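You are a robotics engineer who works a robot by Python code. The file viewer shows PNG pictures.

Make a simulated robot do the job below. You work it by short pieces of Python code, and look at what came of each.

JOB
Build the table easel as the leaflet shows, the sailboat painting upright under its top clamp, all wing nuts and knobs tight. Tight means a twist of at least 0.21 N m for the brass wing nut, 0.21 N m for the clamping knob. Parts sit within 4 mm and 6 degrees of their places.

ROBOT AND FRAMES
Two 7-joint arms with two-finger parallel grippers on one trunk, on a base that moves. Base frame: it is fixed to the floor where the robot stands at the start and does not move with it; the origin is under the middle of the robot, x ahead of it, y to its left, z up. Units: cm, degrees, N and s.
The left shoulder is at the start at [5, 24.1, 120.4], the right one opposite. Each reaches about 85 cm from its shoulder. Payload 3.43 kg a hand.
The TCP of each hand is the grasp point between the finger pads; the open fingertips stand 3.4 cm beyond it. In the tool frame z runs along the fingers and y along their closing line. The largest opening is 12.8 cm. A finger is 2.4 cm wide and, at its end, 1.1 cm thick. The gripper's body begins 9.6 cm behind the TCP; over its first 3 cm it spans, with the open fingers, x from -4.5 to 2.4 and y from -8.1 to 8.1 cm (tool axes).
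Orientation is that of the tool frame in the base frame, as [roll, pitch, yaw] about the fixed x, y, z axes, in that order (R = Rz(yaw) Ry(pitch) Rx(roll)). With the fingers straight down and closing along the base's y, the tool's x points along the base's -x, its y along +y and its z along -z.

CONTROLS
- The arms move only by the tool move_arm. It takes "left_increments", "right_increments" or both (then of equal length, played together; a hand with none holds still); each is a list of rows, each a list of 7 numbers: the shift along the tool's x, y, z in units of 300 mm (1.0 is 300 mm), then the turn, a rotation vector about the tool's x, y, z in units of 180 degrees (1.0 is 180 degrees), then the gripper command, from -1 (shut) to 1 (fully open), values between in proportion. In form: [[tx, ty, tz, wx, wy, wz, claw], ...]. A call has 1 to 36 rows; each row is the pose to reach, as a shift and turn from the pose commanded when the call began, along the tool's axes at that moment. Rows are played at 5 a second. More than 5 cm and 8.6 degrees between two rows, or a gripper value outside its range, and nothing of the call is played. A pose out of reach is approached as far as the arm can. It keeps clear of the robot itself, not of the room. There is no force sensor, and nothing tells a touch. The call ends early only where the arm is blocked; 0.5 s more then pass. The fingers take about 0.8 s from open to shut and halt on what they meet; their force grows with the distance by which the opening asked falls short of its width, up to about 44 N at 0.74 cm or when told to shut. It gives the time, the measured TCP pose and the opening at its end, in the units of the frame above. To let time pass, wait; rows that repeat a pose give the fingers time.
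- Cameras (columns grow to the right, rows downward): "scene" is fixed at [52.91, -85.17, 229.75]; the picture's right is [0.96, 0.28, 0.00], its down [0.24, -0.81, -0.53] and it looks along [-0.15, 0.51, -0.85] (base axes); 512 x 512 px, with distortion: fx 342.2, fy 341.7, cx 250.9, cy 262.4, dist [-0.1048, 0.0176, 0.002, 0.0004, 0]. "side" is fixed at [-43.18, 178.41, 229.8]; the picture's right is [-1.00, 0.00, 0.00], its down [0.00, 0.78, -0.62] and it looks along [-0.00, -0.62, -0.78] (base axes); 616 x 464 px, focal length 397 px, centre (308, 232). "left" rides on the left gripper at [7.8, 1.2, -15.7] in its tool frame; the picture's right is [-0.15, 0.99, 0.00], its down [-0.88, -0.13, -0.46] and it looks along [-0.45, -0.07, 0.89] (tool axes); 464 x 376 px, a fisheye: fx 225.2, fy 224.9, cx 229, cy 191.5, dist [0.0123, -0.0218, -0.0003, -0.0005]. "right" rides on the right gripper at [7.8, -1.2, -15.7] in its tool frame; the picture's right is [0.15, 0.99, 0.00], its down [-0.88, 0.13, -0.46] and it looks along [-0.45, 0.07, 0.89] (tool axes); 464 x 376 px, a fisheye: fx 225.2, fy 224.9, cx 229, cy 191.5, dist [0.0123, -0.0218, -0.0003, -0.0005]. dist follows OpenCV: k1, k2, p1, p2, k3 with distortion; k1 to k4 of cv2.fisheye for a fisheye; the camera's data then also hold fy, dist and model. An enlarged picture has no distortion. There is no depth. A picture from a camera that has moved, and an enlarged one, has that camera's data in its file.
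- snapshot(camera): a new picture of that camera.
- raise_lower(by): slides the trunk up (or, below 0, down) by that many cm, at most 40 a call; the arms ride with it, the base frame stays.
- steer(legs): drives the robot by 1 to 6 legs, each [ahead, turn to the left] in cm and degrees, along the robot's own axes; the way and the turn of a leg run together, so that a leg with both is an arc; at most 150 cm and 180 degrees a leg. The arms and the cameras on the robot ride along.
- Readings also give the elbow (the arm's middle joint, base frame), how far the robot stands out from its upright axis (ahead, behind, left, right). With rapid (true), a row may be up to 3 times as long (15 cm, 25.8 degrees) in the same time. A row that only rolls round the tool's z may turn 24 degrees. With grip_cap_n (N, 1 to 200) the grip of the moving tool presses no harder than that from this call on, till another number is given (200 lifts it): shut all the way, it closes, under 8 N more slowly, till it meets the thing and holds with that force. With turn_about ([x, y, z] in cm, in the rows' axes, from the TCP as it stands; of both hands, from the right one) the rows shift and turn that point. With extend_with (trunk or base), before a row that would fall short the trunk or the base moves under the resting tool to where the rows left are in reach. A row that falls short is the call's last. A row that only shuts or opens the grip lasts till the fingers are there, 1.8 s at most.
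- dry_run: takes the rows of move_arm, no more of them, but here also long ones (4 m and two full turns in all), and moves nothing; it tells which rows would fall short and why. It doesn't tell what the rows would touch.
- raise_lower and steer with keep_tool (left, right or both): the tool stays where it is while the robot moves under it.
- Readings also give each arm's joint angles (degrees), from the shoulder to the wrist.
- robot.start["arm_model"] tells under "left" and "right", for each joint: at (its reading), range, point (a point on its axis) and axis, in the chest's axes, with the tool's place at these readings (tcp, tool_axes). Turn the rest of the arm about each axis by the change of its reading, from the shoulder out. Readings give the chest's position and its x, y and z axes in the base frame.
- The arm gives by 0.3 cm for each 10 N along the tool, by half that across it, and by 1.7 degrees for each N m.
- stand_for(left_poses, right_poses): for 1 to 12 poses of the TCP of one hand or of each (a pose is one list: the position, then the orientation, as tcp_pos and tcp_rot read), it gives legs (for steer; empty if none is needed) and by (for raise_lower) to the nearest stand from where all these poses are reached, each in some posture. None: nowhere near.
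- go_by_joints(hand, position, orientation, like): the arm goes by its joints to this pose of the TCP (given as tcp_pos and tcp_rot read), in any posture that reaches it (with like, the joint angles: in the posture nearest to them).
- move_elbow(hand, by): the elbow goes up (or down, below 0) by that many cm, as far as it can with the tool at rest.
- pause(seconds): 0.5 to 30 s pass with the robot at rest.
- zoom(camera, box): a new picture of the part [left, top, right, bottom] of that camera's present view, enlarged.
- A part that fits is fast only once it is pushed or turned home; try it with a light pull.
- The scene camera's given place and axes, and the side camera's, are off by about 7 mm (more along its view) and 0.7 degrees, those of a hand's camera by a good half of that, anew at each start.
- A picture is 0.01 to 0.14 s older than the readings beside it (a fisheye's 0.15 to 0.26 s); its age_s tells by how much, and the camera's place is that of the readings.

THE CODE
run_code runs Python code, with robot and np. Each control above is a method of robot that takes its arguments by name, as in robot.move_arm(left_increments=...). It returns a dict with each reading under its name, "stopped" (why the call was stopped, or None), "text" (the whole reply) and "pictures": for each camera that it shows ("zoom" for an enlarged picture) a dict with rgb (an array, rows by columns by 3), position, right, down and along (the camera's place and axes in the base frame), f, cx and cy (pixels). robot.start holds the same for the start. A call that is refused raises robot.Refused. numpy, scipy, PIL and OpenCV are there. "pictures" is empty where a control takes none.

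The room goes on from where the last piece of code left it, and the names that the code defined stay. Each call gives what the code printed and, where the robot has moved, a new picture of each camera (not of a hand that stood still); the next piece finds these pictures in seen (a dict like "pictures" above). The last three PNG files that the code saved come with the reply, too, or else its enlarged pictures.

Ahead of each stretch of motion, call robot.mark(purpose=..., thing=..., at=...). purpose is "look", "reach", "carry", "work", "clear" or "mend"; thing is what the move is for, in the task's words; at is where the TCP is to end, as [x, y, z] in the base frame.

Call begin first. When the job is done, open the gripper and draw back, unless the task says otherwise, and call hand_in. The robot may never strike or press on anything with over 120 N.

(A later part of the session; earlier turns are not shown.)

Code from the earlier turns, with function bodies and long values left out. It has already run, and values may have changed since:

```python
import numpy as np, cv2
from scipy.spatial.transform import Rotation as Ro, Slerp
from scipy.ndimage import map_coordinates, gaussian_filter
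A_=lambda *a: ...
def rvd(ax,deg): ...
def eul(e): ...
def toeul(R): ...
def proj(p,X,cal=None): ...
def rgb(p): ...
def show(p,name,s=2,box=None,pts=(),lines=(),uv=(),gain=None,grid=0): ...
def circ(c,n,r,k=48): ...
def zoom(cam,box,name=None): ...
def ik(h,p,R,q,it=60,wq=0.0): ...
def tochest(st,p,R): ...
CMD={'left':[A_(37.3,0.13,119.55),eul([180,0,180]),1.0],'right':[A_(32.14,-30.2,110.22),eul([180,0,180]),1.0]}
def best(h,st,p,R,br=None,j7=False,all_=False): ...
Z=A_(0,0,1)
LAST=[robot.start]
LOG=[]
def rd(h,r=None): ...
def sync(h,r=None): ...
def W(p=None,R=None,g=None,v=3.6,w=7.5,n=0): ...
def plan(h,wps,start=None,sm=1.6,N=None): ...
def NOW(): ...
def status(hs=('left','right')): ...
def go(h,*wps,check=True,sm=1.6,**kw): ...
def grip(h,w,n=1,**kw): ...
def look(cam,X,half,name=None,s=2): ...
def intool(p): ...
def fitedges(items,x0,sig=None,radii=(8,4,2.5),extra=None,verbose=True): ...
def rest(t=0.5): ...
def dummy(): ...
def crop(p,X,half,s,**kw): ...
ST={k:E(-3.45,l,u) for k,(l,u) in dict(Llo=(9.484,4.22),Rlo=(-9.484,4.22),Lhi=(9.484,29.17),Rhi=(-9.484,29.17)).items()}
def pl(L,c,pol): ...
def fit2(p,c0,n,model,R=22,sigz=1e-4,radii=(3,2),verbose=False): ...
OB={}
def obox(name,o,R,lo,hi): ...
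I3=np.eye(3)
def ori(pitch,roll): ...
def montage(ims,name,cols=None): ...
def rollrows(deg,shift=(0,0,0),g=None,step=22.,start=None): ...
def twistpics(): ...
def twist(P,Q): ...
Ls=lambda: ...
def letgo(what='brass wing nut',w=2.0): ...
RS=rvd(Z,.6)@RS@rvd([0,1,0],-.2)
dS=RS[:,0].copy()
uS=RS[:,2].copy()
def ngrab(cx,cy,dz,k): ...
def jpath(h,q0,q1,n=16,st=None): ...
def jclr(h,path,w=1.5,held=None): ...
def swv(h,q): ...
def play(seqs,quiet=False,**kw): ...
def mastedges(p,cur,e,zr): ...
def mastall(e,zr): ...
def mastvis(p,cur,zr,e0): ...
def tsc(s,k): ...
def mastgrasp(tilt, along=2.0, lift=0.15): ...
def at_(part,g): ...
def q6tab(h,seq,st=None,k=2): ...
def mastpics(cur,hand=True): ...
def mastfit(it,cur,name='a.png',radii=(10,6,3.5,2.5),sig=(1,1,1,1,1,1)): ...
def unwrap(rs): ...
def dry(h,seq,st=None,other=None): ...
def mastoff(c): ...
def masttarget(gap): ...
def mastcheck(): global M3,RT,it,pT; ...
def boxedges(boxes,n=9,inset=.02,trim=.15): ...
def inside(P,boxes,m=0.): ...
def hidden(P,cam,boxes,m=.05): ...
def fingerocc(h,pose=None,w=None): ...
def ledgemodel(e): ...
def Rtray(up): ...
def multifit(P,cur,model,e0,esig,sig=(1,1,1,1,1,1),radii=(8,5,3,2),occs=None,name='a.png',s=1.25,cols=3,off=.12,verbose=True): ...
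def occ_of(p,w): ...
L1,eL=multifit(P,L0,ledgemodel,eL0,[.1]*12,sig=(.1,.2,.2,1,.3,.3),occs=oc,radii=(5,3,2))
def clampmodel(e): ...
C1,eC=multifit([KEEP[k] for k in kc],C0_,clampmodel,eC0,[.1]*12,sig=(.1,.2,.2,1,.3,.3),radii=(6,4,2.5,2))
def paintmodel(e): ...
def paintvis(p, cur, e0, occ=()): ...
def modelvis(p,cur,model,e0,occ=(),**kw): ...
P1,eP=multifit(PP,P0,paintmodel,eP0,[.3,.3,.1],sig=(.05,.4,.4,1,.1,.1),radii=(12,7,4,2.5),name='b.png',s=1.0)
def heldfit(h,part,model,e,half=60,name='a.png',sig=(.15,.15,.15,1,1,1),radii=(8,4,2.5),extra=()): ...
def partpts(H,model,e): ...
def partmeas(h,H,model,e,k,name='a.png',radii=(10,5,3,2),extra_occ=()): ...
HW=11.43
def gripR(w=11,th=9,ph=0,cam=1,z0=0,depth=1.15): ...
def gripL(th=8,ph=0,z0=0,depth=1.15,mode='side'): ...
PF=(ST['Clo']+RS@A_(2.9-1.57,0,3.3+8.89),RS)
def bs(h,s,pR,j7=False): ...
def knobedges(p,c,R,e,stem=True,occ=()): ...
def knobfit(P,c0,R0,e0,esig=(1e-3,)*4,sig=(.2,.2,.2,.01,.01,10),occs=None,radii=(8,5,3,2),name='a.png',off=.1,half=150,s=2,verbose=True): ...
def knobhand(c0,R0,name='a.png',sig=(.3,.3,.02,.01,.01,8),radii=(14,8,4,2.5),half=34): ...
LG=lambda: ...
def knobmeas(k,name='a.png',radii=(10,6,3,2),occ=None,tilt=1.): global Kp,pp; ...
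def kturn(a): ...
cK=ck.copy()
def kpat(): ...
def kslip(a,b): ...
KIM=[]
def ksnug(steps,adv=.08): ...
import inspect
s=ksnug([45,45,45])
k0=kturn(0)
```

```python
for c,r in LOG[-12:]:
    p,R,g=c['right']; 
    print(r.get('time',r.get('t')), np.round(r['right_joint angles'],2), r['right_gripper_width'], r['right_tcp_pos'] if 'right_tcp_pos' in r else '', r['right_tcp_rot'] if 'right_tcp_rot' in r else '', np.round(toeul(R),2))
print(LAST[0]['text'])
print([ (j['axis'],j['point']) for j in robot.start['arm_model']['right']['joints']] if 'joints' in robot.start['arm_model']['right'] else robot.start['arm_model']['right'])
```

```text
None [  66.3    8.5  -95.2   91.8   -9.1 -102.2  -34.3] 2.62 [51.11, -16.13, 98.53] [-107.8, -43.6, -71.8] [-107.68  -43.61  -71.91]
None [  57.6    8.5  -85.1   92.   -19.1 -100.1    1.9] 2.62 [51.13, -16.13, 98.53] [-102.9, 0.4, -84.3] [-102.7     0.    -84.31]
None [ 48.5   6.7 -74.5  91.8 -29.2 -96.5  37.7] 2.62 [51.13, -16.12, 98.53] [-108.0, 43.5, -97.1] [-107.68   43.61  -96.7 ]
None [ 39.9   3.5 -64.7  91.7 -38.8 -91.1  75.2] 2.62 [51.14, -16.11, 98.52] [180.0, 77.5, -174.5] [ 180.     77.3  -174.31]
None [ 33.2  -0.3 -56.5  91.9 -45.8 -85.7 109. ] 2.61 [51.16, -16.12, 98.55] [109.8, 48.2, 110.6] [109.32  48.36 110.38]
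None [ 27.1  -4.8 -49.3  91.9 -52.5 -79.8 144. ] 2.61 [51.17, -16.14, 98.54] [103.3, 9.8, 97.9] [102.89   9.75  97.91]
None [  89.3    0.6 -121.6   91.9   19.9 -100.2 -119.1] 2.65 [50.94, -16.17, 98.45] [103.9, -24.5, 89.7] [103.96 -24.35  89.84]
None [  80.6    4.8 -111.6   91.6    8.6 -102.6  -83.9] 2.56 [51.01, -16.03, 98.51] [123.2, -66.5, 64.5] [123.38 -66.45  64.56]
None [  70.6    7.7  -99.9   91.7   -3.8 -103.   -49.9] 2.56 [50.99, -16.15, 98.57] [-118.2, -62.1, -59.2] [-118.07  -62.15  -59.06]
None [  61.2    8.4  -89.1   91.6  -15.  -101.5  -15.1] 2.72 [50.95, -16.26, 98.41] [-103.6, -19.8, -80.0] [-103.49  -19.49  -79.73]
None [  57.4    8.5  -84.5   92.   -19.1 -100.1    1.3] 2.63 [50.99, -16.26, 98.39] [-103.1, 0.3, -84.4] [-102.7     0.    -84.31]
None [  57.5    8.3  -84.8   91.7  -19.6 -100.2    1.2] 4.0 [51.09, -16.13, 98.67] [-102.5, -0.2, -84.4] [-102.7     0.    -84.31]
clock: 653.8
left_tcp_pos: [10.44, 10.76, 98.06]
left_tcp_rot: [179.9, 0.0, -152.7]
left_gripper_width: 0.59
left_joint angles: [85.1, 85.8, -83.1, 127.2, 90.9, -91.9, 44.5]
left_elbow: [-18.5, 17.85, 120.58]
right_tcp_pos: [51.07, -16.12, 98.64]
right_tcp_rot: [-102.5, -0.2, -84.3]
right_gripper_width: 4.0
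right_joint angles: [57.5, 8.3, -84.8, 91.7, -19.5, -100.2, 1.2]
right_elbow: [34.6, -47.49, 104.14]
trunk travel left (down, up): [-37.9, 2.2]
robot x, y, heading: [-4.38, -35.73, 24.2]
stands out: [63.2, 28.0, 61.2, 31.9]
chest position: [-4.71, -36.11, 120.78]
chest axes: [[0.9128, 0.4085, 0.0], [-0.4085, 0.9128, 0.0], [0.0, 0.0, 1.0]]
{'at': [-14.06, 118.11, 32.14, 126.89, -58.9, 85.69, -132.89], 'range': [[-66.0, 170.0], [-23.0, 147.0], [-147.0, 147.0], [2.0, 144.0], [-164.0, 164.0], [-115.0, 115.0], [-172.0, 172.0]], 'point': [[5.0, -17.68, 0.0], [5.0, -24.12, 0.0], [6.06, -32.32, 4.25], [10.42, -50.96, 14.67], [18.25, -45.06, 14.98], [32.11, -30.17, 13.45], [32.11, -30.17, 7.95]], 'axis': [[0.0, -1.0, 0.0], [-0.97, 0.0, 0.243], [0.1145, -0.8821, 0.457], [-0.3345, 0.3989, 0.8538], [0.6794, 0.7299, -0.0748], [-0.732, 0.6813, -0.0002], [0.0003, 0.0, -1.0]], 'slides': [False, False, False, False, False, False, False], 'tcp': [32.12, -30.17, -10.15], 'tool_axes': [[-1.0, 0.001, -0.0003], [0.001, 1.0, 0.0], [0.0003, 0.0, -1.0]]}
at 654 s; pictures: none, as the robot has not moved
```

```python
prev=None
for i,(c,r) in enumerate(LOG):
    if 'right' not in c or 'right_tcp_pos' not in r: continue
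    p,R,g=c['right']; 
    Rm=eul(r['right_tcp_rot']) if True else None
    if prev is not None and R[:,2]@dS>.99 and prev[1][:,2]@dS>.99 and np.linalg.norm(p-prev[0])<.5:
        dr=np.degrees(Ro.from_matrix(prev[1].T@R).as_rotvec())[2]
        e=np.degrees(Ro.from_matrix(R.T@Rm).as_rotvec()); ep=R.T@(A_(r['right_tcp_pos'])-p)
        print(i,r.get('clock'),'z%.1f y%.1f'%(p[2],p[1]),'droll %.1f'%dr,'w',r['right_gripper_width'],'e',e.round(2),'ep',ep.round(2),'q7',r['right_joint angles'][6])
    prev=(p,R)
```

```text
0.02  0.08] q7 143.6
92 269.1 z122.4 y-6.0 droll 22.0 w 0.25 e [ 0.1   0.04 -0.09] ep [-0.04  0.07  0.07] q7 163.1
93 277.3 z122.4 y-6.0 droll 16.0 w 0.25 e [0.2  0.06 0.06] ep [ 0.17 -0.07  0.03] q7 -165.8
94 278.7 z122.4 y-6.0 droll 46.0 w 0.27 e [-0.16  0.06  0.01] ep [0.04 0.04 0.04] q7 -121.9
95 279.8 z122.4 y-6.0 droll 46.0 w 0.27 e [-0.11  0.18  0.29] ep [ 0.06 -0.15  0.06] q7 -78.6
96 280.7 z122.4 y-6.0 droll 46.0 w 0.27 e [ 0.25  0.27 -0.06] ep [-0.09 -0.15  0.04] q7 -36.7
97 281.6 z122.4 y-6.0 droll 46.0 w 0.27 e [-0.08  0.21  0.46] ep [-0.16 -0.07 -0.02] q7 6.4
98 282.4 z122.4 y-6.0 droll 46.0 w 0.27 e [ 0.1   0.15 -0.02] ep [-0.06  0.23 -0.  ] q7 52.9
99 283.6 z122.4 y-6.0 droll 46.0 w 0.37 e [ 0.19  0.07 -0.47] ep [-0.04  0.17  0.09] q7 97.0
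100 284.7 z122.4 y-6.0 droll 46.0 w 0.9 e [ 0.09 -0.04 -0.7 ] ep [0.09 0.08 0.06] q7 141.2
101 286.2 z122.4 y-6.0 droll 0.0 w 2.18 e [ 0.08  0.09 -0.32] ep [0.07 0.1  0.11] q7 141.4
109 312.5 z97.9 y-25.2 droll -98.0 w 0.26 e [-0.05 -0.3   0.15] ep [ 0.07  0.03 -0.05] q7 117.1
110 314.0 z98.0 y-25.1 droll 55.0 w 0.26 e [-0.   -0.33 -0.21] ep [0.   0.11 0.04] q7 157.3
111 321.5 z98.0 y-25.3 droll 0.0 w 0.23 e [-0.02  0.06  0.11] ep [ 0.18 -0.   -0.02] q7 -133.2
112 326.1 z97.9 y-25.2 droll -0.0 w 0.25 e [0.08 0.03 0.02] ep [0.11 0.14 0.02] q7 154.6
113 333.2 z97.9 y-25.2 droll 0.0 w 0.25 e [ 0.1  -0.4  -0.09] ep [-0.    0.19 -0.11] q7 -134.5
114 336.8 z97.9 y-25.2 droll -0.0 w 0.26 e [-0.41 -0.06  0.04] ep [ 0.12 -0.01 -0.06] q7 155.1
115 344.5 z97.9 y-25.2 droll 0.0 w 0.26 e [-0.01 -0.06  0.04] ep [-0.04  0.08  0.15] q7 -133.7
116 348.1 z97.9 y-25.2 droll -0.0 w 0.26 e [-0.1  -0.24  0.18] ep [0.05 0.14 0.06] q7 155.2
117 355.4 z97.9 y-25.2 droll 0.0 w 0.23 e [-0.3  -0.4  -0.09] ep [0.19 0.12 0.09] q7 -134.0
118 356.4 z97.9 y-25.2 droll 46.0 w 0.23 e [-0.58  0.11  0.23] ep [ 0.22  0.03 -0.  ] q7 -99.7
119 357.6 z97.9 y-25.2 droll 46.0 w 0.36 e [-0.78  0.51 -0.61] ep [0.38 0.07 0.01] q7 -65.4
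120 358.8 z97.9 y-25.2 droll 46.0 w 0.83 e [-0.    1.1  -0.44] ep [ 0.24 -0.   -0.11] q7 -28.4
121 360.3 z97.9 y-25.2 droll 0.0 w 2.0 e [-0.11  0.2   0.01] ep [-0.02  0.03 -0.06] q7 -28.0
127 378.1 z122.4 y-24.9 droll 0.0 w 0.25 e [-0.29  0.21  0.13] ep [ 0.12 -0.01  0.01] q7 -157.8
128 382.3 z122.3 y-24.8 droll -0.0 w 0.25 e [-0.29 -0.24 -0.07] ep [0.19 0.05 0.02] q7 127.0
129 389.6 z122.3 y-24.8 droll 0.0 w 0.22 e [-0.11  0.11  0.15] ep [-0.08 -0.08 -0.12] q7 -158.0
130 393.3 z122.3 y-24.8 droll -0.0 w 0.27 e [-0.19 -0.22  0.02] ep [ 0.05 -0.05  0.  ] q7 126.9
131 400.5 z122.3 y-24.8 droll 0.0 w 0.24 e [-0.14 -0.05 -0.12] ep [-0.04  0.06  0.04] q7 -158.0
132 404.2 z122.3 y-24.8 droll -0.0 w 0.25 e [-0.04 -0.05 -0.12] ep [ 0.02 -0.06  0.12] q7 127.4
133 411.4 z122.3 y-24.8 droll 0.0 w 0.26 e [-0.49  0.14 -0.16] ep [-0.04 -0.05 -0.08] q7 -157.6
134 413.5 z122.3 y-24.8 droll -176.0 w 0.26 e [ 0.03  0.06 -0.  ] ep [ 0.02 -0.1  -0.06] q7 -2.9
135 414.4 z122.3 y-24.8 droll 44.0 w 0.26 e [ 0.25 -0.08  0.22] ep [-0.05 -0.07 -0.08] q7 31.4
136 415.2 z122.3 y-24.8 droll 44.0 w 0.26 e [-0.16  0.03  0.47] ep [-0.08 -0.01 -0.03] q7 63.9
137 416.5 z122.3 y-24.8 droll 44.0 w 0.26 e [-0.09 -0.26  0.2 ] ep [-0.09  0.03 -0.07] q7 95.5
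138 417.3 z122.3 y-24.8 droll 44.0 w 0.26 e [-0.16 -0.1   0.1 ] ep [-0.09  0.04  0.08] q7 127.7
139 422.3 z122.3 y-24.8 droll -180.0 w 0.24 e [0.01 0.31 0.05] ep [ 0.1  -0.03  0.09] q7 -6.4
140 423.3 z122.3 y-24.8 droll 42.0 w 0.26 e [ 0.22  0.27 -0.21] ep [ 0.02 -0.04  0.04] q7 26.5
141 424.5 z122.3 y-24.8 droll 42.0 w 0.33 e [ 0.48 -0.08 -0.83] ep [ 0.   -0.05  0.09] q7 57.4
142 425.5 z122.2 y-24.8 droll 42.0 w 0.79 e [ 0.28 -0.24 -0.58] ep [-0.03 -0.04  0.08] q7 87.5
143 426.3 z122.2 y-24.8 droll 0.0 w 1.99 e [ 0.18 -0.13 -0.2 ] ep [-0.02  0.13  0.05] q7 87.9
151 462.5 z97.9 y-6.5 droll 0.0 w 0.25 e [0.09 0.07 0.04] ep [-0.03  0.09 -0.09] q7 -149.8
152 466.1 z97.9 y-6.5 droll -0.0 w 0.25 e [-0.11 -0.02  0.06] ep [-0.01 -0.02  0.06] q7 157.6
153 473.4 z97.9 y-6.5 droll 0.0 w 0.25 e [ 0.19  0.05 -0.06] ep [-0.   -0.01  0.14] q7 -150.2
154 476.3 z97.9 y-6.5 droll -90.0 w 0.27 e [-0.22 -0.1   0.38] ep [-0.09 -0.06 -0.02] q7 76.7
155 477.1 z97.9 y-6.5 droll 45.0 w 0.27 e [-0.01  0.   -0.09] ep [-0.09  0.01 -0.03] q7 116.7
156 478.2 z97.9 y-6.5 droll 45.0 w 0.27 e [-0.01  0.07  0.04] ep [-0.06  0.04 -0.05] q7 157.7
157 486.0 z97.9 y-6.5 droll 0.0 w 0.27 e [ 0.09  0.03 -0.16] ep [-0.22  0.04  0.16] q7 -150.5
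158 487.7 z97.9 y-6.5 droll 135.0 w 0.27 e [ 0.04  0.07 -0.07] ep [-0.13 -0.04  0.08] q7 -39.1
159 488.5 z97.9 y-6.5 droll 45.0 w 0.27 e [ 0.31 -0.07  0.04] ep [-0.15  0.02  0.06] q7 -1.0
160 489.5 z97.9 y-6.5 droll 45.0 w 0.27 e [ 0.3  -0.25  0.34] ep [-0.01  0.2   0.06] q7 37.5
161 490.5 z97.9 y-6.5 droll 45.0 w 0.27 e [ 0.   -0.23  0.15] ep [-0.11 -0.05  0.04] q7 76.8
162 491.4 z97.9 y-6.5 droll 45.0 w 0.27 e [-0.13 -0.3  -0.1 ] ep [-0.11 -0.02  0.02] q7 116.8
163 492.2 z97.9 y-6.5 droll 45.0 w 0.27 e [-0.01  0.03 -0.16] ep [-0.05 -0.17  0.15] q7 158.0
164 499.4 z97.9 y-6.5 droll 0.0 w 0.23 e [ 0.08  0.27 -0.01] ep [-0.1  -0.03 -0.19] q7 -150.3
165 500.3 z97.9 y-6.5 droll 45.0 w 0.28 e [ 0.23  0.   -0.22] ep [-0.08  0.04 -0.19] q7 -113.5
166 501.5 z97.9 y-6.5 droll 45.0 w 0.35 e [-0.1   0.39 -0.71] ep [-0.02  0.04 -0.17] q7 -76.2
167 502.5 z97.9 y-6.5 droll 45.0 w 0.87 e [ 0.02 -0.21 -1.  ] ep [ 0.    0.02 -0.12] q7 -40.1
168 503.8 z97.9 y-6.5 droll 0.0 w 2.19 e [-0.04 -0.13 -0.13] ep [-0.09 -0.02  0.09] q7 -39.4
183 549.6 z97.5 y-15.7 droll 0.0 w 6.32 e [ 0.18 -0.   -0.12] ep [-0.14 -0.04 -0.07] q7 98.1
184 550.9 z97.5 y-15.7 droll 0.0 w 8.02 e [ 0.08  0.1  -0.16] ep [-0.1  -0.06 -0.07] q7 98.1
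192 574.5 z98.0 y-15.9 droll 0.0 w 2.98 e [ 0.1  -0.1  -0.04] ep [-0.14 -0.01  0.13] q7 105.7
198 593.0 z98.6 y-16.3 droll 0.0 w 2.64 e [ 0.03  0.07 -0.18] ep [-0.06  0.18  0.05] q7 -151.9
199 594.3 z98.4 y-16.3 droll 0.0 w 2.64 e [-0.1   0.24  0.09] ep [-0.02  0.26  0.06] q7 -151.8
200 598.7 z98.5 y-16.3 droll -0.0 w 2.6 e [ 0.12 -0.16  0.08] ep [0.13 0.1  0.15] q7 137.5
201 605.4 z98.5 y-16.2 droll 0.0 w 2.58 e [-0.07  0.05 -0.27] ep [ 0.06 -0.1   0.06] q7 -152.7
202 609.8 z98.4 y-16.2 droll -0.0 w 2.56 e [-0.01 -0.04  0.16] ep [0.   0.01 0.16] q7 137.5
203 616.0 z98.4 y-16.2 droll 6.5 w 2.65 e [ 0.04  0.02 -0.09] ep [0.05 0.14 0.13] q7 -147.8
204 618.8 z98.4 y-16.2 droll -160.0 w 2.61 e [-0.22  0.3   0.08] ep [-0.02  0.02  0.17] q7 8.3
205 620.5 z98.4 y-16.2 droll 80.0 w 2.6 e [0.23 0.34 0.23] ep [-0.17 -0.02  0.09] q7 73.7
206 622.2 z98.4 y-16.2 droll 85.0 w 2.59 e [ 0.11  0.03 -0.17] ep [ 0.01 -0.02  0.28] q7 147.4
207 628.4 z98.4 y-16.2 droll 6.5 w 2.65 e [-0.   -0.02 -0.1 ] ep [ 0.03 -0.02  0.32] q7 -138.5
208 629.9 z98.4 y-16.2 droll 45.0 w 2.65 e [-0.04 -0.07  0.01] ep [ 0.01 -0.05  0.33] q7 -103.5
209 631.1 z98.4 y-16.2 droll 45.0 w 2.63 e [-0.27 -0.1   0.2 ] ep [ 0.17 -0.06  0.25] q7 -68.3
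210 632.4 z98.4 y-16.2 droll 45.0 w 2.62 e [-0.05 -0.08 -0.01] ep [ 0.1  -0.14  0.23] q7 -34.3
211 634.1 z98.4 y-16.2 droll 45.0 w 2.62 e [-0.2  -0.09  0.39] ep [-0.03 -0.17  0.24] q7 1.9
212 635.3 z98.4 y-16.2 droll 45.0 w 2.62 e [-0.05  0.31 -0.02] ep [-0.15 -0.1   0.23] q7 37.7
213 636.7 z98.4 y-16.2 droll 45.0 w 2.62 e [ 0.19 -0.2   0.04] ep [-0.16  0.05  0.23] q7 75.2
214 637.9 z98.4 y-16.2 droll 40.0 w 2.61 e [0.31 0.19 0.1 ] ep [-0.13  0.15  0.24] q7 109.0
215 639.2 z98.4 y-16.2 droll 40.0 w 2.61 e [ 0.41 -0.02 -0.04] ep [-0.02  0.19  0.24] q7 144.0
216 645.3 z98.4 y-16.2 droll 35.0 w 2.65 e [-0.12 -0.09  0.18] ep [0.03 0.04 0.03] q7 -119.1
217 646.9 z98.4 y-16.2 droll 45.0 w 2.56 e [-0.24  0.01  0.06] ep [ 0.17 -0.09  0.09] q7 -83.9
218 648.2 z98.4 y-16.2 droll 45.0 w 2.56 e [-0.25  0.04  0.07] ep [ 0.15 -0.09  0.03] q7 -49.9
219 649.8 z98.4 y-16.2 droll 45.0 w 2.72 e [-0.2   0.32 -0.24] ep [0.08 0.02 0.01] q7 -15.1
220 651.9 z98.4 y-16.2 droll 20.0 w 2.63 e [-0.4   0.03  0.31] ep [ 0.09 -0.    0.05] q7 1.3
221 653.3 z98.4 y-16.2 droll 0.0 w 4.0 e [ 0.2   0.14 -0.17] ep [-0.03 -0.3   0.1 ] q7 1.2
at 654 s; pictures: none, as the robot has not moved
```

```python
def rollerr():
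    p,R=rd('right'); return np.degrees(Ro.from_matrix(CMD['right'][1].T@R).as_rotvec()).round(2),(CMD['right'][1].T@(p-CMD['right'][0])).round(2)
print('k',kturn(0))
ck,Rk=knobhand(cK,rvd(Z,15)); print(ck,cK)
dummy()
```

```text
k 6.39082701164039
knob in tool [-0.014  0.156  2.543] turn [-0.    -0.    18.688]
[-0.014  0.156  2.543] [-0.035 -0.016  2.532]
at 654 s; pictures: a.png
```

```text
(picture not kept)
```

```python
def krect(c,q=None,S=1.8,n=500):
    if q is None:
        pT,RT=rd('right'); q=intool(look('right',pT+RT@c,34))
    xs=np.linspace(S,-S,n); ys=np.linspace(-S,S,n); X,Y=np.meshgrid(xs,ys,indexing='ij')
    P=np.stack([c[0]+X,c[1]+Y,np.zeros_like(X)+c[2]],-1).reshape(-1,3); uv=proj(q,P)-.5
    im=np.stack([map_coordinates(rgb(q)[...,i].astype(float),[uv[:,1],uv[:,0]],order=1).reshape(n,n) for i in range(3)],-1)
    return np.clip((im/255)**.6*300,0,255).astype(np.uint8)
im=krect(ck); 
from PIL import Image
Image.fromarray(im).resize((1000,1000)).save('a.png')
for a in (0,8,15,22): 
    c,R=knobhand(ck,rvd(Z,a))
Image.fromarray(im).resize((1000,1000)).save('b.png')
```

```text
knob in tool [-0.021  0.156  2.546] turn [-0.001 -0.    -1.127]
knob in tool [-0.019  0.156  2.543] turn [-0.001 -0.    -0.934]
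knob in tool [-0.015  0.154  2.545] turn [-0.    -0.    15.636]
knob in tool [-0.018  0.158  2.541] turn [-0.001 -0.    29.111]
at 654 s; pictures: a.png, b.png
```

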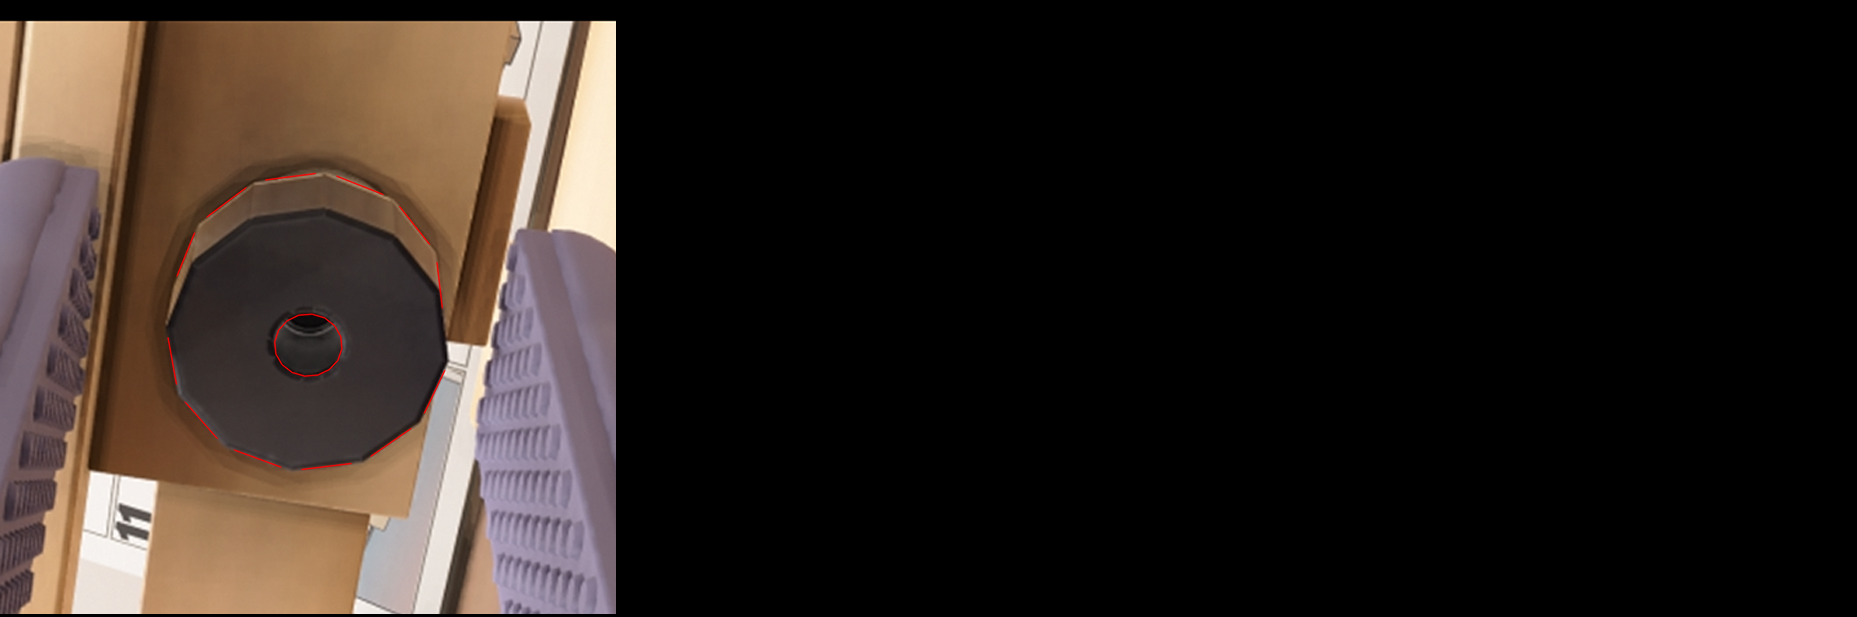

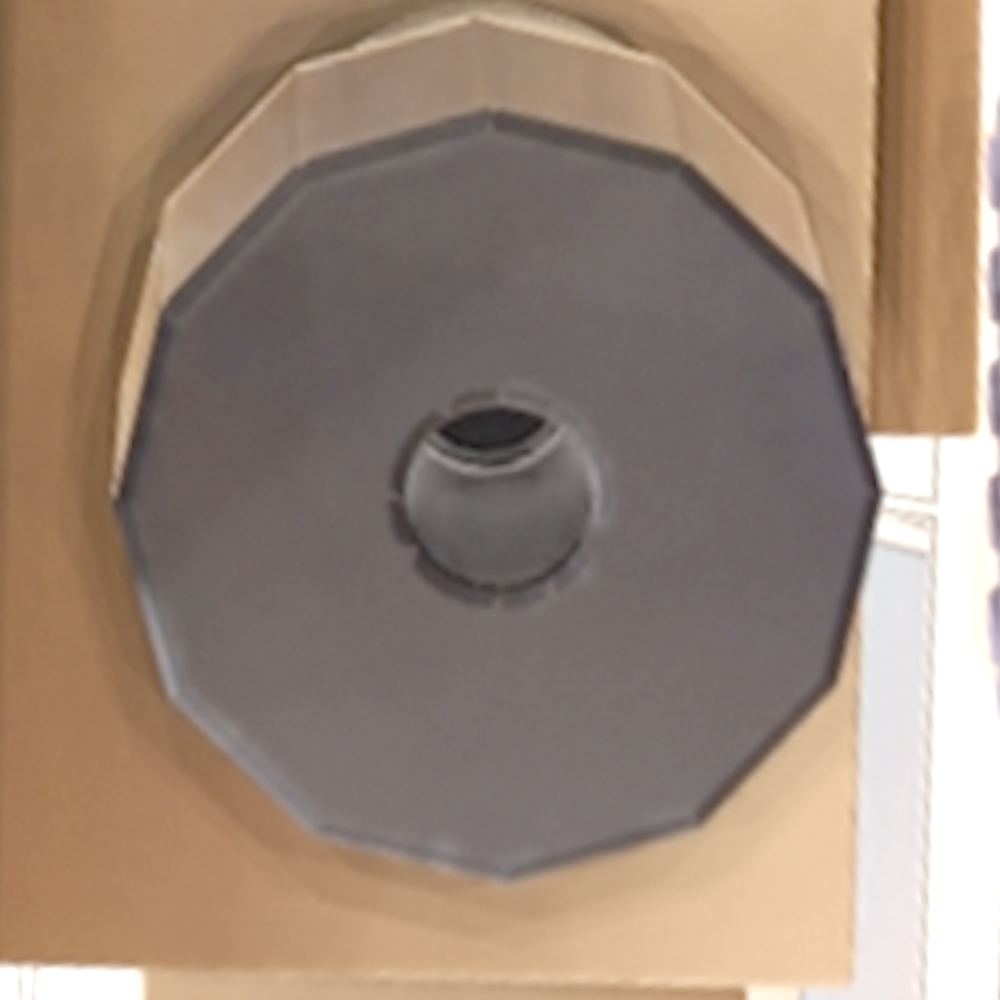

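```python
robot.mark(purpose='work',thing='clamping knob',at=[float(v) for v in CMD['right'][0]])
p,R,g=CMD['right']; p2=p+R@A_(0,.15,0); R2=R@rvd(Z,14)
def kk():
    pT,RT=rd('right'); q=intool(look('right',pT+RT@cK,34)); oc=[fingerocc('right',(np.zeros(3),I3))]
    c=fit2(q,cK,Z,lambda c:[pl(circ(c,Z,.33,24),c,1)],R=25)
    return kturn(0),Image.fromarray(krect(c,q))
r=play({'right':[(p2,R@rvd(Z,7),g),(p2,R2,g),(p2,R2,-1.)]},grip_cap_n=30); rest(.5)
k0,i0=kk(); e0=rollerr(); P0=twistpics(); print(k0,e0)
r=play({'right':rollrows(5,step=2.5)}); rest(.5)
k1,i1=kk(); e1=rollerr(); P1_=twistpics(); print(k1,e1); twist(P0,P1_)
Image.fromarray(np.hstack([np.array(i0),np.array(i1)])).save('a.png')
```

```text
right t 655.5 pos [ 50.91 -16.18  98.47] err(tool) [-0.05  -0.208 -0.034] [0.14 0.23 0.1 ] w 2.61 q [ 54   8 -81  92 -23 -99  12] chest z 120.78
15.08197916027367 (array([0.14, 0.26, 0.01]), array([-0.05, -0.21, -0.04]))
right t 656.7 pos [ 50.91 -16.18  98.46] err(tool) [-0.065 -0.194 -0.032] [ 0.06  0.09 -0.92] w 2.61 q [ 53   8 -80  92 -24 -99  15] chest z 120.78
15.323535466421383 (array([ 0.06,  0.04, -0.73]), array([-0.07, -0.2 , -0.03]))
turn (tool, deg) [-0.677  0.051  4.223] 312 mad 0.87 -> N m 2.48
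at 657 s; pictures: scene, right, side, a.png
```

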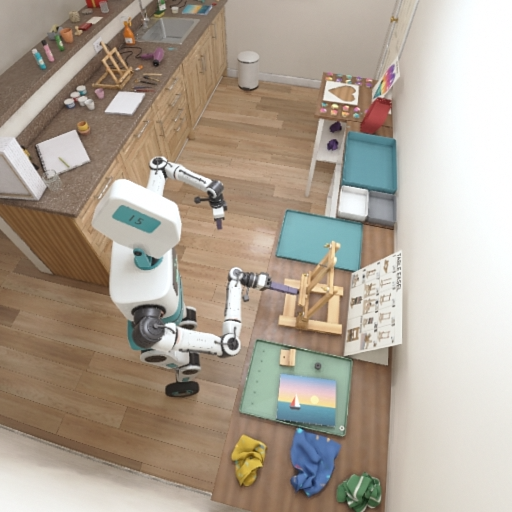

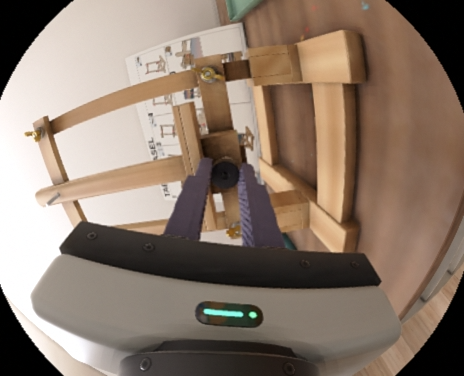

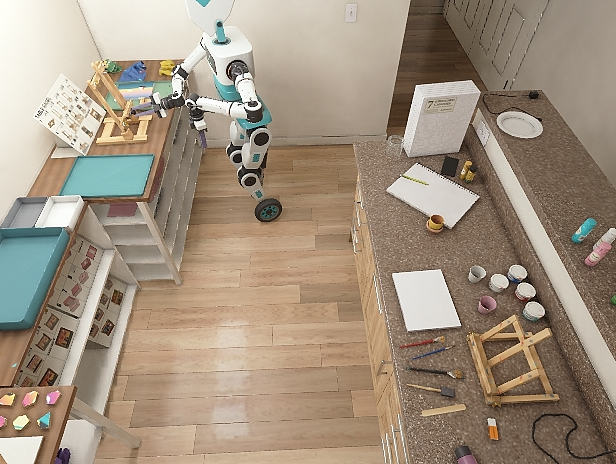

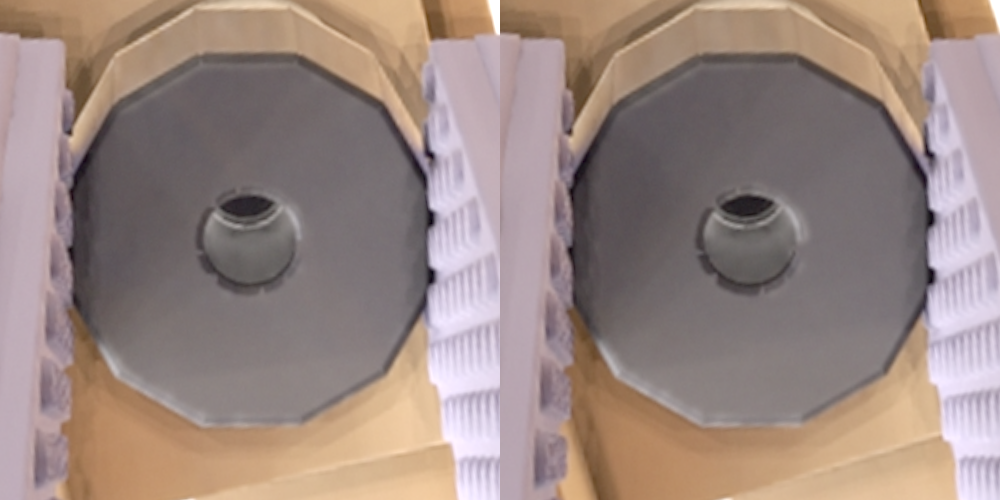

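```python
print(LAST[0]['right_joint angles'])
t=letgo('clamping knob',w=4); status(['right']); print(LAST[0]['right_joint angles']); dummy()
```

```text
[53.1, 7.7, -80.0, 91.8, -24.3, -98.6, 15.6]
right t 658.0 pos [ 51.04 -16.05  98.32] err(tool) [-0.141 -0.056  0.137] [-0.17  0.14 -0.29] w 3.99 q [ 53   8 -80  92 -24 -98  16] chest z 120.78
turn (tool, deg) [-0.18  -0.08   0.644] 301 mad 0.21 -> N m 0.38
right t 658.5 pos [ 51.02 -16.06  98.31] err(tool) [-0.128 -0.045  0.119] [-0.17  0.11 -0.2 ] w 3.99 q [ 53   8 -80  92 -24 -98  16] chest z 120.78
[53.0, 7.8, -79.8, 91.8, -24.3, -98.3, 16.0]
at 659 s; pictures: scene, right, side, a.png
```

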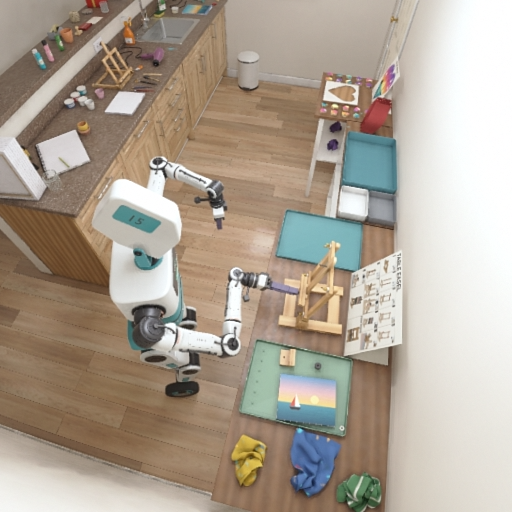

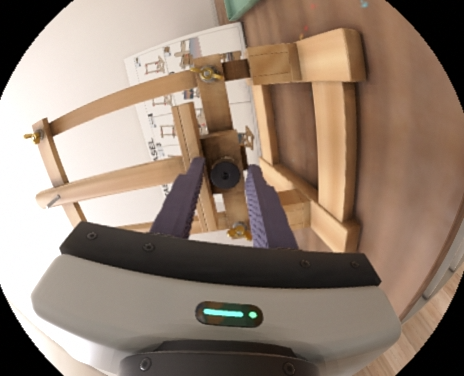

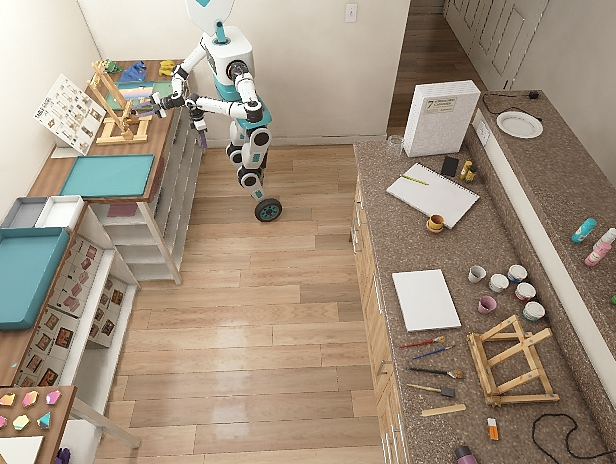

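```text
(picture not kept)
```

```python
a=zoom('scene',[335,240,415,370]); b=zoom('scene',[235,330,360,445]); c=zoom('side',[10,60,150,170]); d=zoom('scene',[265,230,365,340])
montage([show(a,None,2.0)],'a.png'); montage([show(b,None,1.9),show(d,None,1.9)],'b.png'); montage([show(c,None,2.2)],'c.png')
print(P1,eP,PF,HW,ST['Clo'],ST['Chi'],dS,uS,RS,eL,eC)
```

```text
(array([ 68.49 , -55.852,  86.901]), array([[ 0.001, -0.991, -0.137],
       [ 0.003, -0.137,  0.991],
       [-1.   , -0.001,  0.003]])) [11.422  8.871  1.374] (array([ 58.64 , -15.388, 109.207]), array([[ 0.971, -0.099,  0.219],
       [ 0.097,  0.995,  0.022],
       [-0.22 ,  0.   ,  0.976]])) 11.43 [ 54.596 -15.732  97.635] [ 60.122 -15.213 121.903] [ 0.971  0.097 -0.22 ] [0.219 0.022 0.976] [[ 0.971 -0.099  0.219]
 [ 0.097  0.995  0.022]
 [-0.22   0.     0.976]] [3.204 1.611 2.189 3.293 4.007 1.186 1.892 1.515 1.378 0.766 6.986 0.362] [3.194 1.606 2.186 3.288 4.489 1.15  1.883 1.505 1.395 0.747 3.493 0.364]
at 659 s; pictures: a.png, b.png, c.png
```

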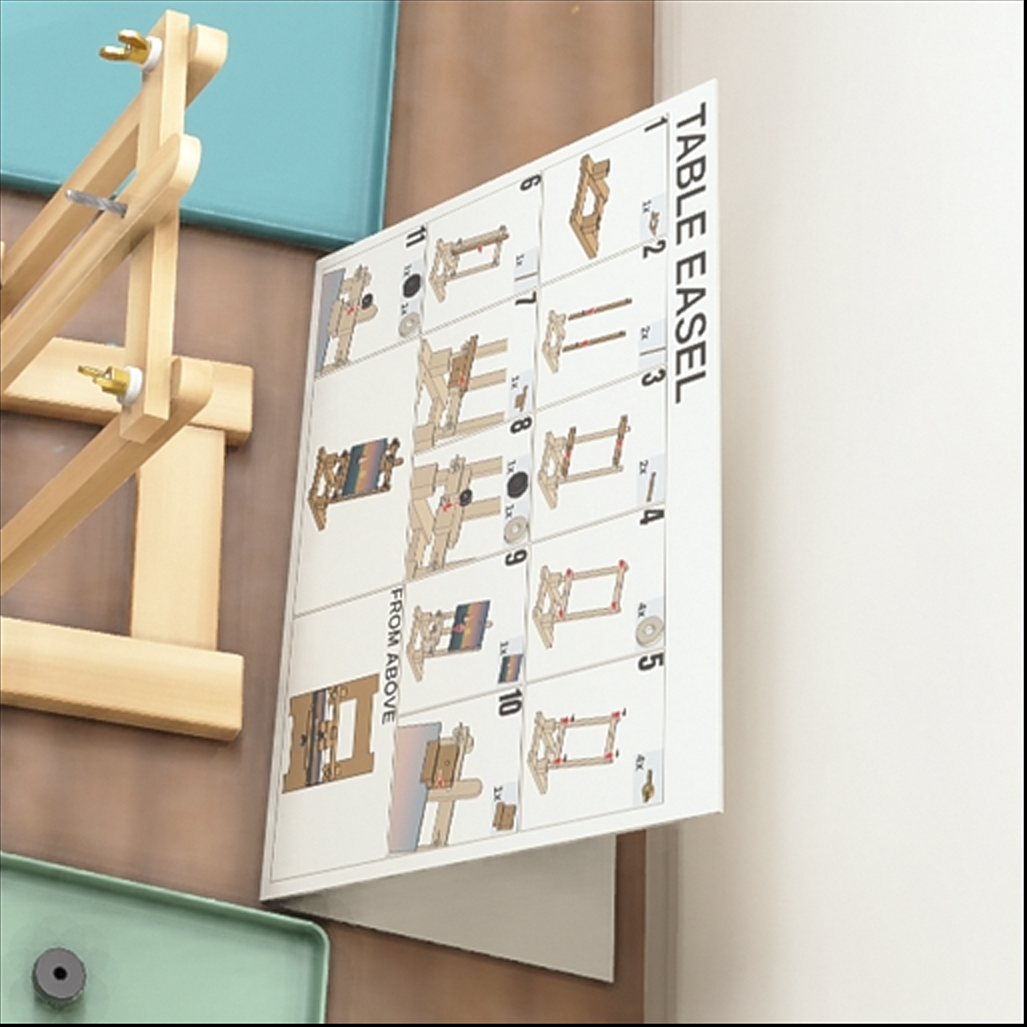

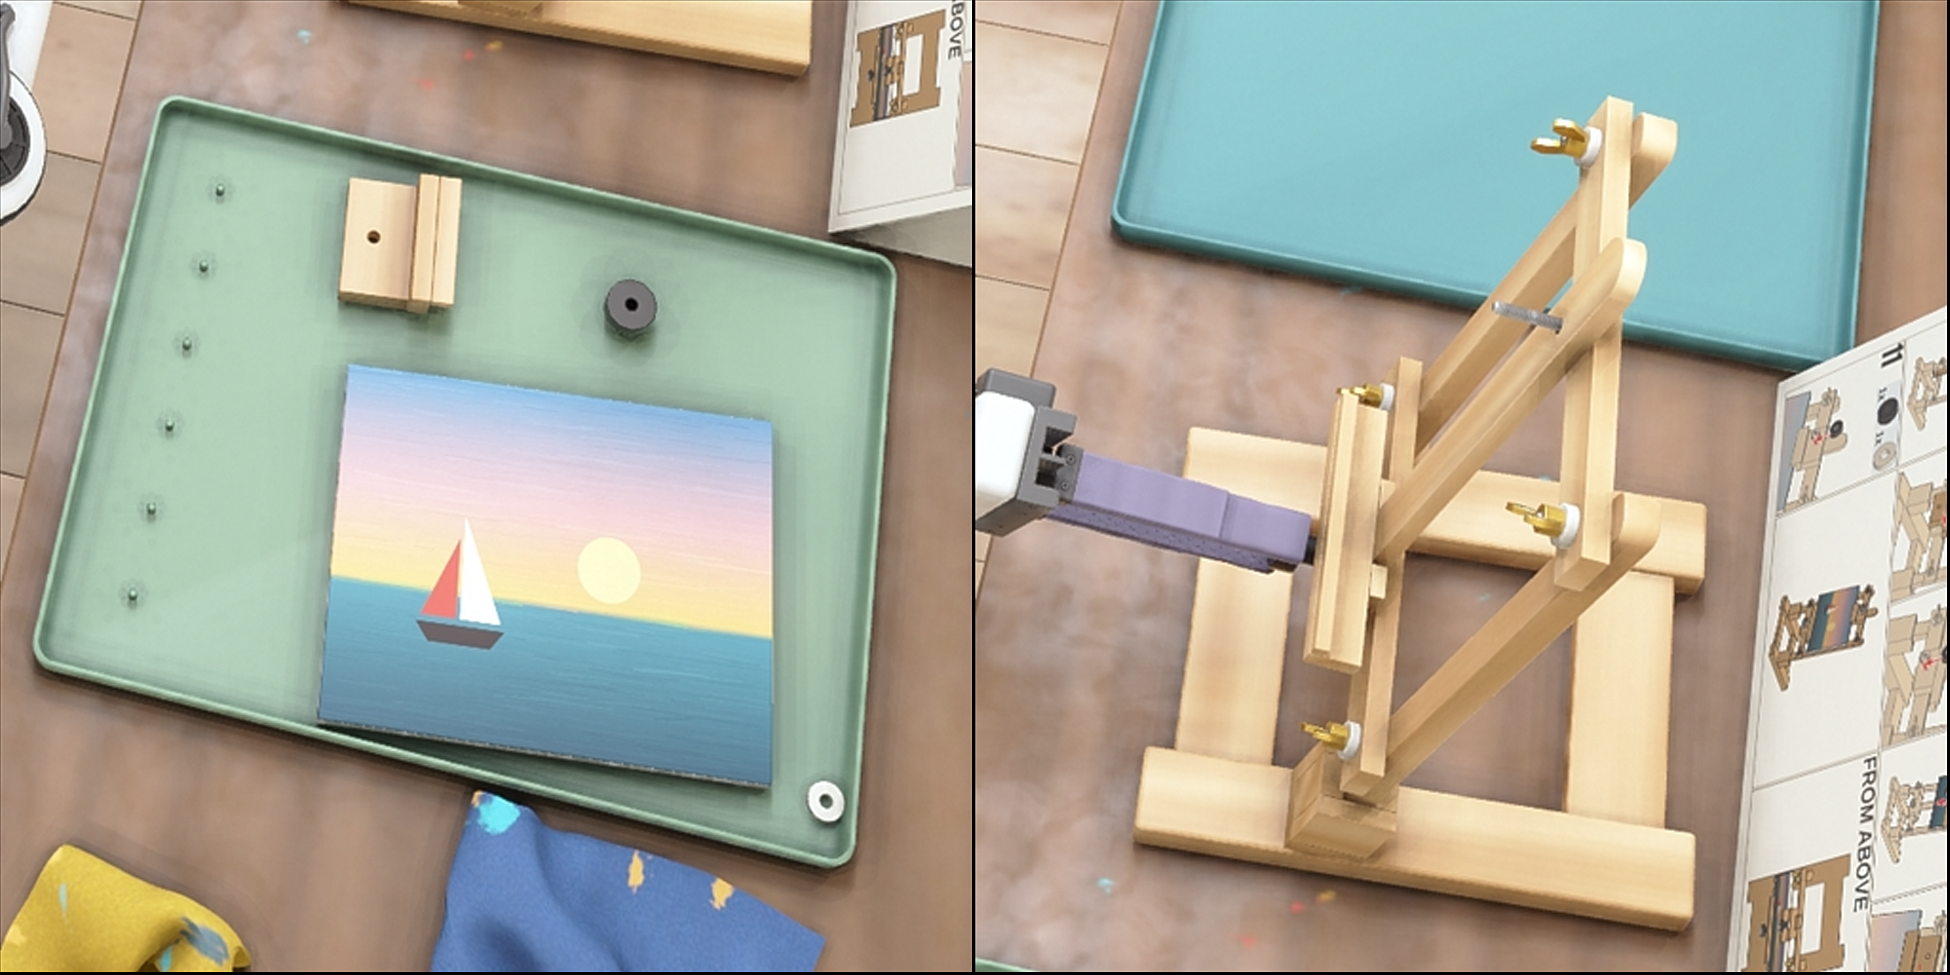

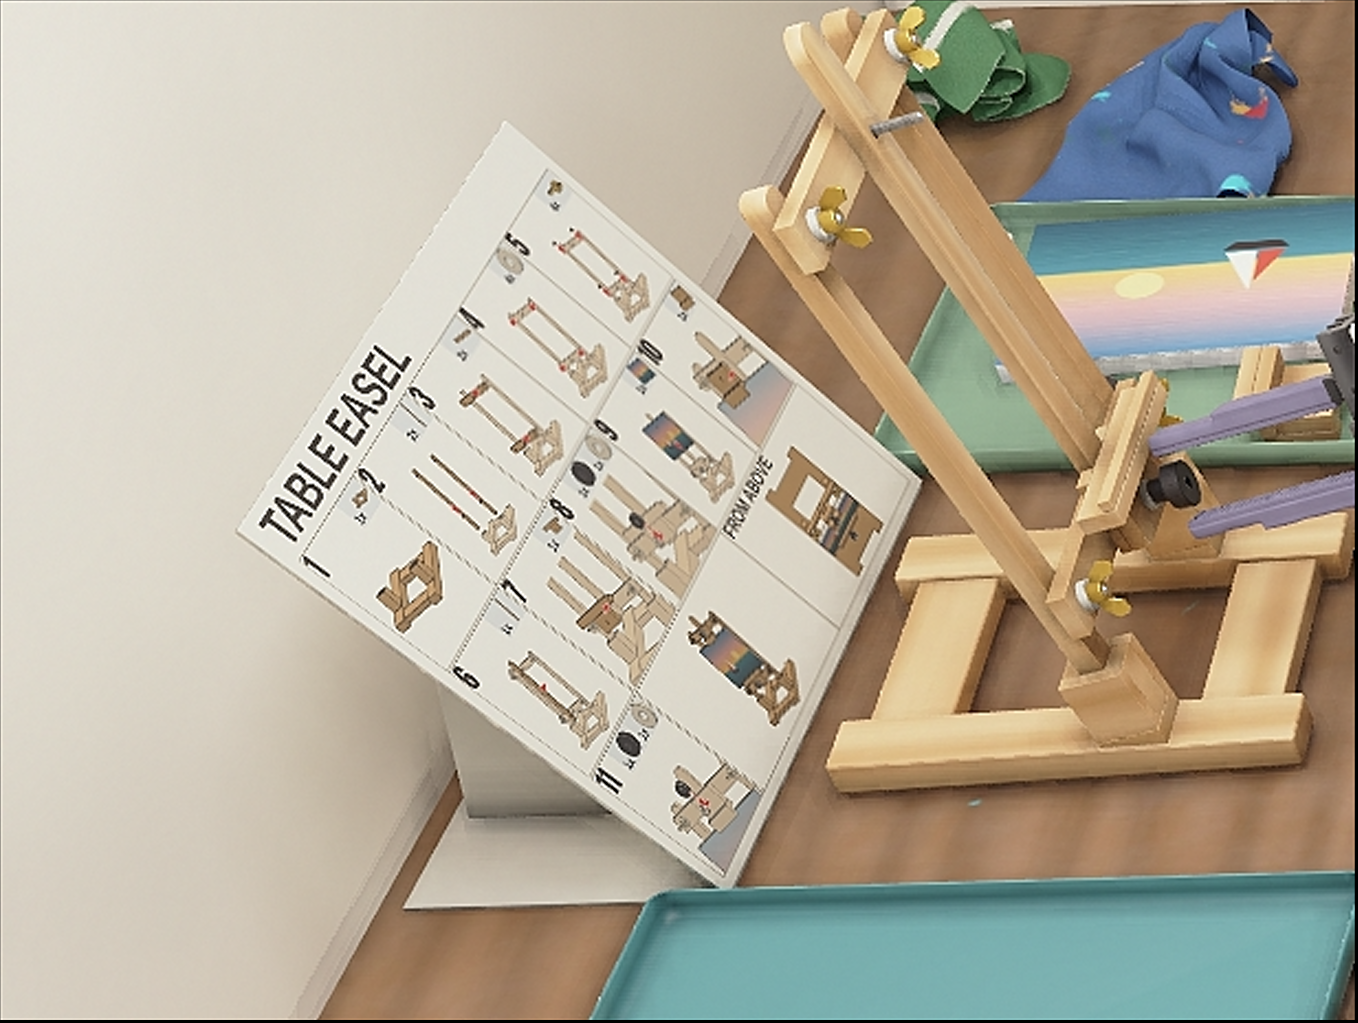

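```python
import time
print(NOW())
gR=gripR(11,9,12,1); gL=gripL(10,12)
for cam in (1,-1):
  for ph in (0,12):
    g=gripR(11,9,ph,cam)
    print('R',cam,ph,best('right',(16.5,-50,7,120.8),*at_(P1,g),j7=True),best('right',(-2,-54,37,120.8),*at_(PF,g),j7=True))
for mode in ('side','sidein','up','down'):
  for ph in (0,12):
    g=gripL(10,ph,mode=mode)
    print('L',mode,ph,best('left',(16.5,-50,7,120.8),*at_(P1,g),j7=True),best('left',(-2,-54,37,120.8),*at_(PF,g),j7=True))
t=time.time(); best('left',(16.5,-50,7,120.8),*at_(P1,g)); print(time.time()-t)
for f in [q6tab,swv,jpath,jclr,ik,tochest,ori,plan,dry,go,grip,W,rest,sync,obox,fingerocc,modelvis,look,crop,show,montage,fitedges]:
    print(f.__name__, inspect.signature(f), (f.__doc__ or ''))
print(OB.keys())
```

```text
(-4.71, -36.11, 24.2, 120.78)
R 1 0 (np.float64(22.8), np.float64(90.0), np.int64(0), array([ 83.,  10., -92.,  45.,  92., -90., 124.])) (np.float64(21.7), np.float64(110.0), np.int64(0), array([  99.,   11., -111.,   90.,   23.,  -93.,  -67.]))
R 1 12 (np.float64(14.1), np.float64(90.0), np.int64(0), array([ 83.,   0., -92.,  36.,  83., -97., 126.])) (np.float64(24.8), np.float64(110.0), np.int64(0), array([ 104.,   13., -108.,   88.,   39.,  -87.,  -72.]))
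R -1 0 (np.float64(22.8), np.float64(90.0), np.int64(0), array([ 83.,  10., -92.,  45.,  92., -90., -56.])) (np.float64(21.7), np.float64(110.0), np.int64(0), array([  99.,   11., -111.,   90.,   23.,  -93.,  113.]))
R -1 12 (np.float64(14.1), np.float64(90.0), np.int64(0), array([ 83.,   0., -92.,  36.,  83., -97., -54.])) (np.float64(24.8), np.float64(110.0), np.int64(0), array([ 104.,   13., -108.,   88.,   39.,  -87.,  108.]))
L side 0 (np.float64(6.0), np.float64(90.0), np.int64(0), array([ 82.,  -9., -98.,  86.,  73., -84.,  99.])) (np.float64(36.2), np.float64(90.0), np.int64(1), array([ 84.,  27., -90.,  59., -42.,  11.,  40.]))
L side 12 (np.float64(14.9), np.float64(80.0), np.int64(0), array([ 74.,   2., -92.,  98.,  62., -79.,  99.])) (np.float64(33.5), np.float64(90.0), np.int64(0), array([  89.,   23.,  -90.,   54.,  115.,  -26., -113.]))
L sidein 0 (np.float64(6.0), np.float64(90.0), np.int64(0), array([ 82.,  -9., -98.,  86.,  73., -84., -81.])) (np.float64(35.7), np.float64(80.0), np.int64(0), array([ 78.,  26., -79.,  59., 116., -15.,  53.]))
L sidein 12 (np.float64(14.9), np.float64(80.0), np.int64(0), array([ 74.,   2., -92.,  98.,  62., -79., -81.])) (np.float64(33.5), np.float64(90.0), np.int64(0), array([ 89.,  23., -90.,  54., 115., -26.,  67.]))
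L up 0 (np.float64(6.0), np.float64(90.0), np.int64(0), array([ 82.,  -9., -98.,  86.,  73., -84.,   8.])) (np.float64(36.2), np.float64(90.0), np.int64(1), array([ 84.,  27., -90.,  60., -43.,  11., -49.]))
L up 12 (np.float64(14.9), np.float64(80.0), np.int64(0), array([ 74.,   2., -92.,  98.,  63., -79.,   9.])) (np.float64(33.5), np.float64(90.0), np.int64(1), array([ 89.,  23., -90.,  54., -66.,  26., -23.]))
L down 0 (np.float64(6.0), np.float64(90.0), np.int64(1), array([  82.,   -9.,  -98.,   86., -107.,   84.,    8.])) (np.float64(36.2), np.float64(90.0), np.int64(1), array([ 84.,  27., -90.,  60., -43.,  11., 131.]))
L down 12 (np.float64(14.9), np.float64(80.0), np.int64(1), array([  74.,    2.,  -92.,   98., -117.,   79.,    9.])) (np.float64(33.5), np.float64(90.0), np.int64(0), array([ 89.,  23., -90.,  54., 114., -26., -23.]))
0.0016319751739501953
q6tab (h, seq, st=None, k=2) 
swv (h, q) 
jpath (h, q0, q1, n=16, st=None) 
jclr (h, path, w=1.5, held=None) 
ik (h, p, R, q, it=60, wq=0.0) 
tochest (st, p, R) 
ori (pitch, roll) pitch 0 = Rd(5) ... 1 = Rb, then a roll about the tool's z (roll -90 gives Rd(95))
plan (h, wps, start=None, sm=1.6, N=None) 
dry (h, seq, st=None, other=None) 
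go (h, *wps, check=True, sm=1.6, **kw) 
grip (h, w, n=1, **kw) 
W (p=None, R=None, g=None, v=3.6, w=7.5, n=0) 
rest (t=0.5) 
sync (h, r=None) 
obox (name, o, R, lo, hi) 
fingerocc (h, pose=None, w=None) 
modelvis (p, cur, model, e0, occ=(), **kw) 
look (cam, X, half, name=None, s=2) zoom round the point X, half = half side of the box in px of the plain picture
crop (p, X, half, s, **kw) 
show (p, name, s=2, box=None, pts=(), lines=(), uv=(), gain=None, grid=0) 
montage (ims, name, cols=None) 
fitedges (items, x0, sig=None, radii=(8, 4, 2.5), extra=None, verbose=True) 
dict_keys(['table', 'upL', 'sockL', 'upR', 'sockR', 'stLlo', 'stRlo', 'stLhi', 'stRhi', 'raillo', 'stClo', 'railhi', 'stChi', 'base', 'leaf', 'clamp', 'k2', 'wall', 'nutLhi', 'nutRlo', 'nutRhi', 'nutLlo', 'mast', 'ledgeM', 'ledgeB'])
at 659 s; pictures: none, as the robot has not moved
```

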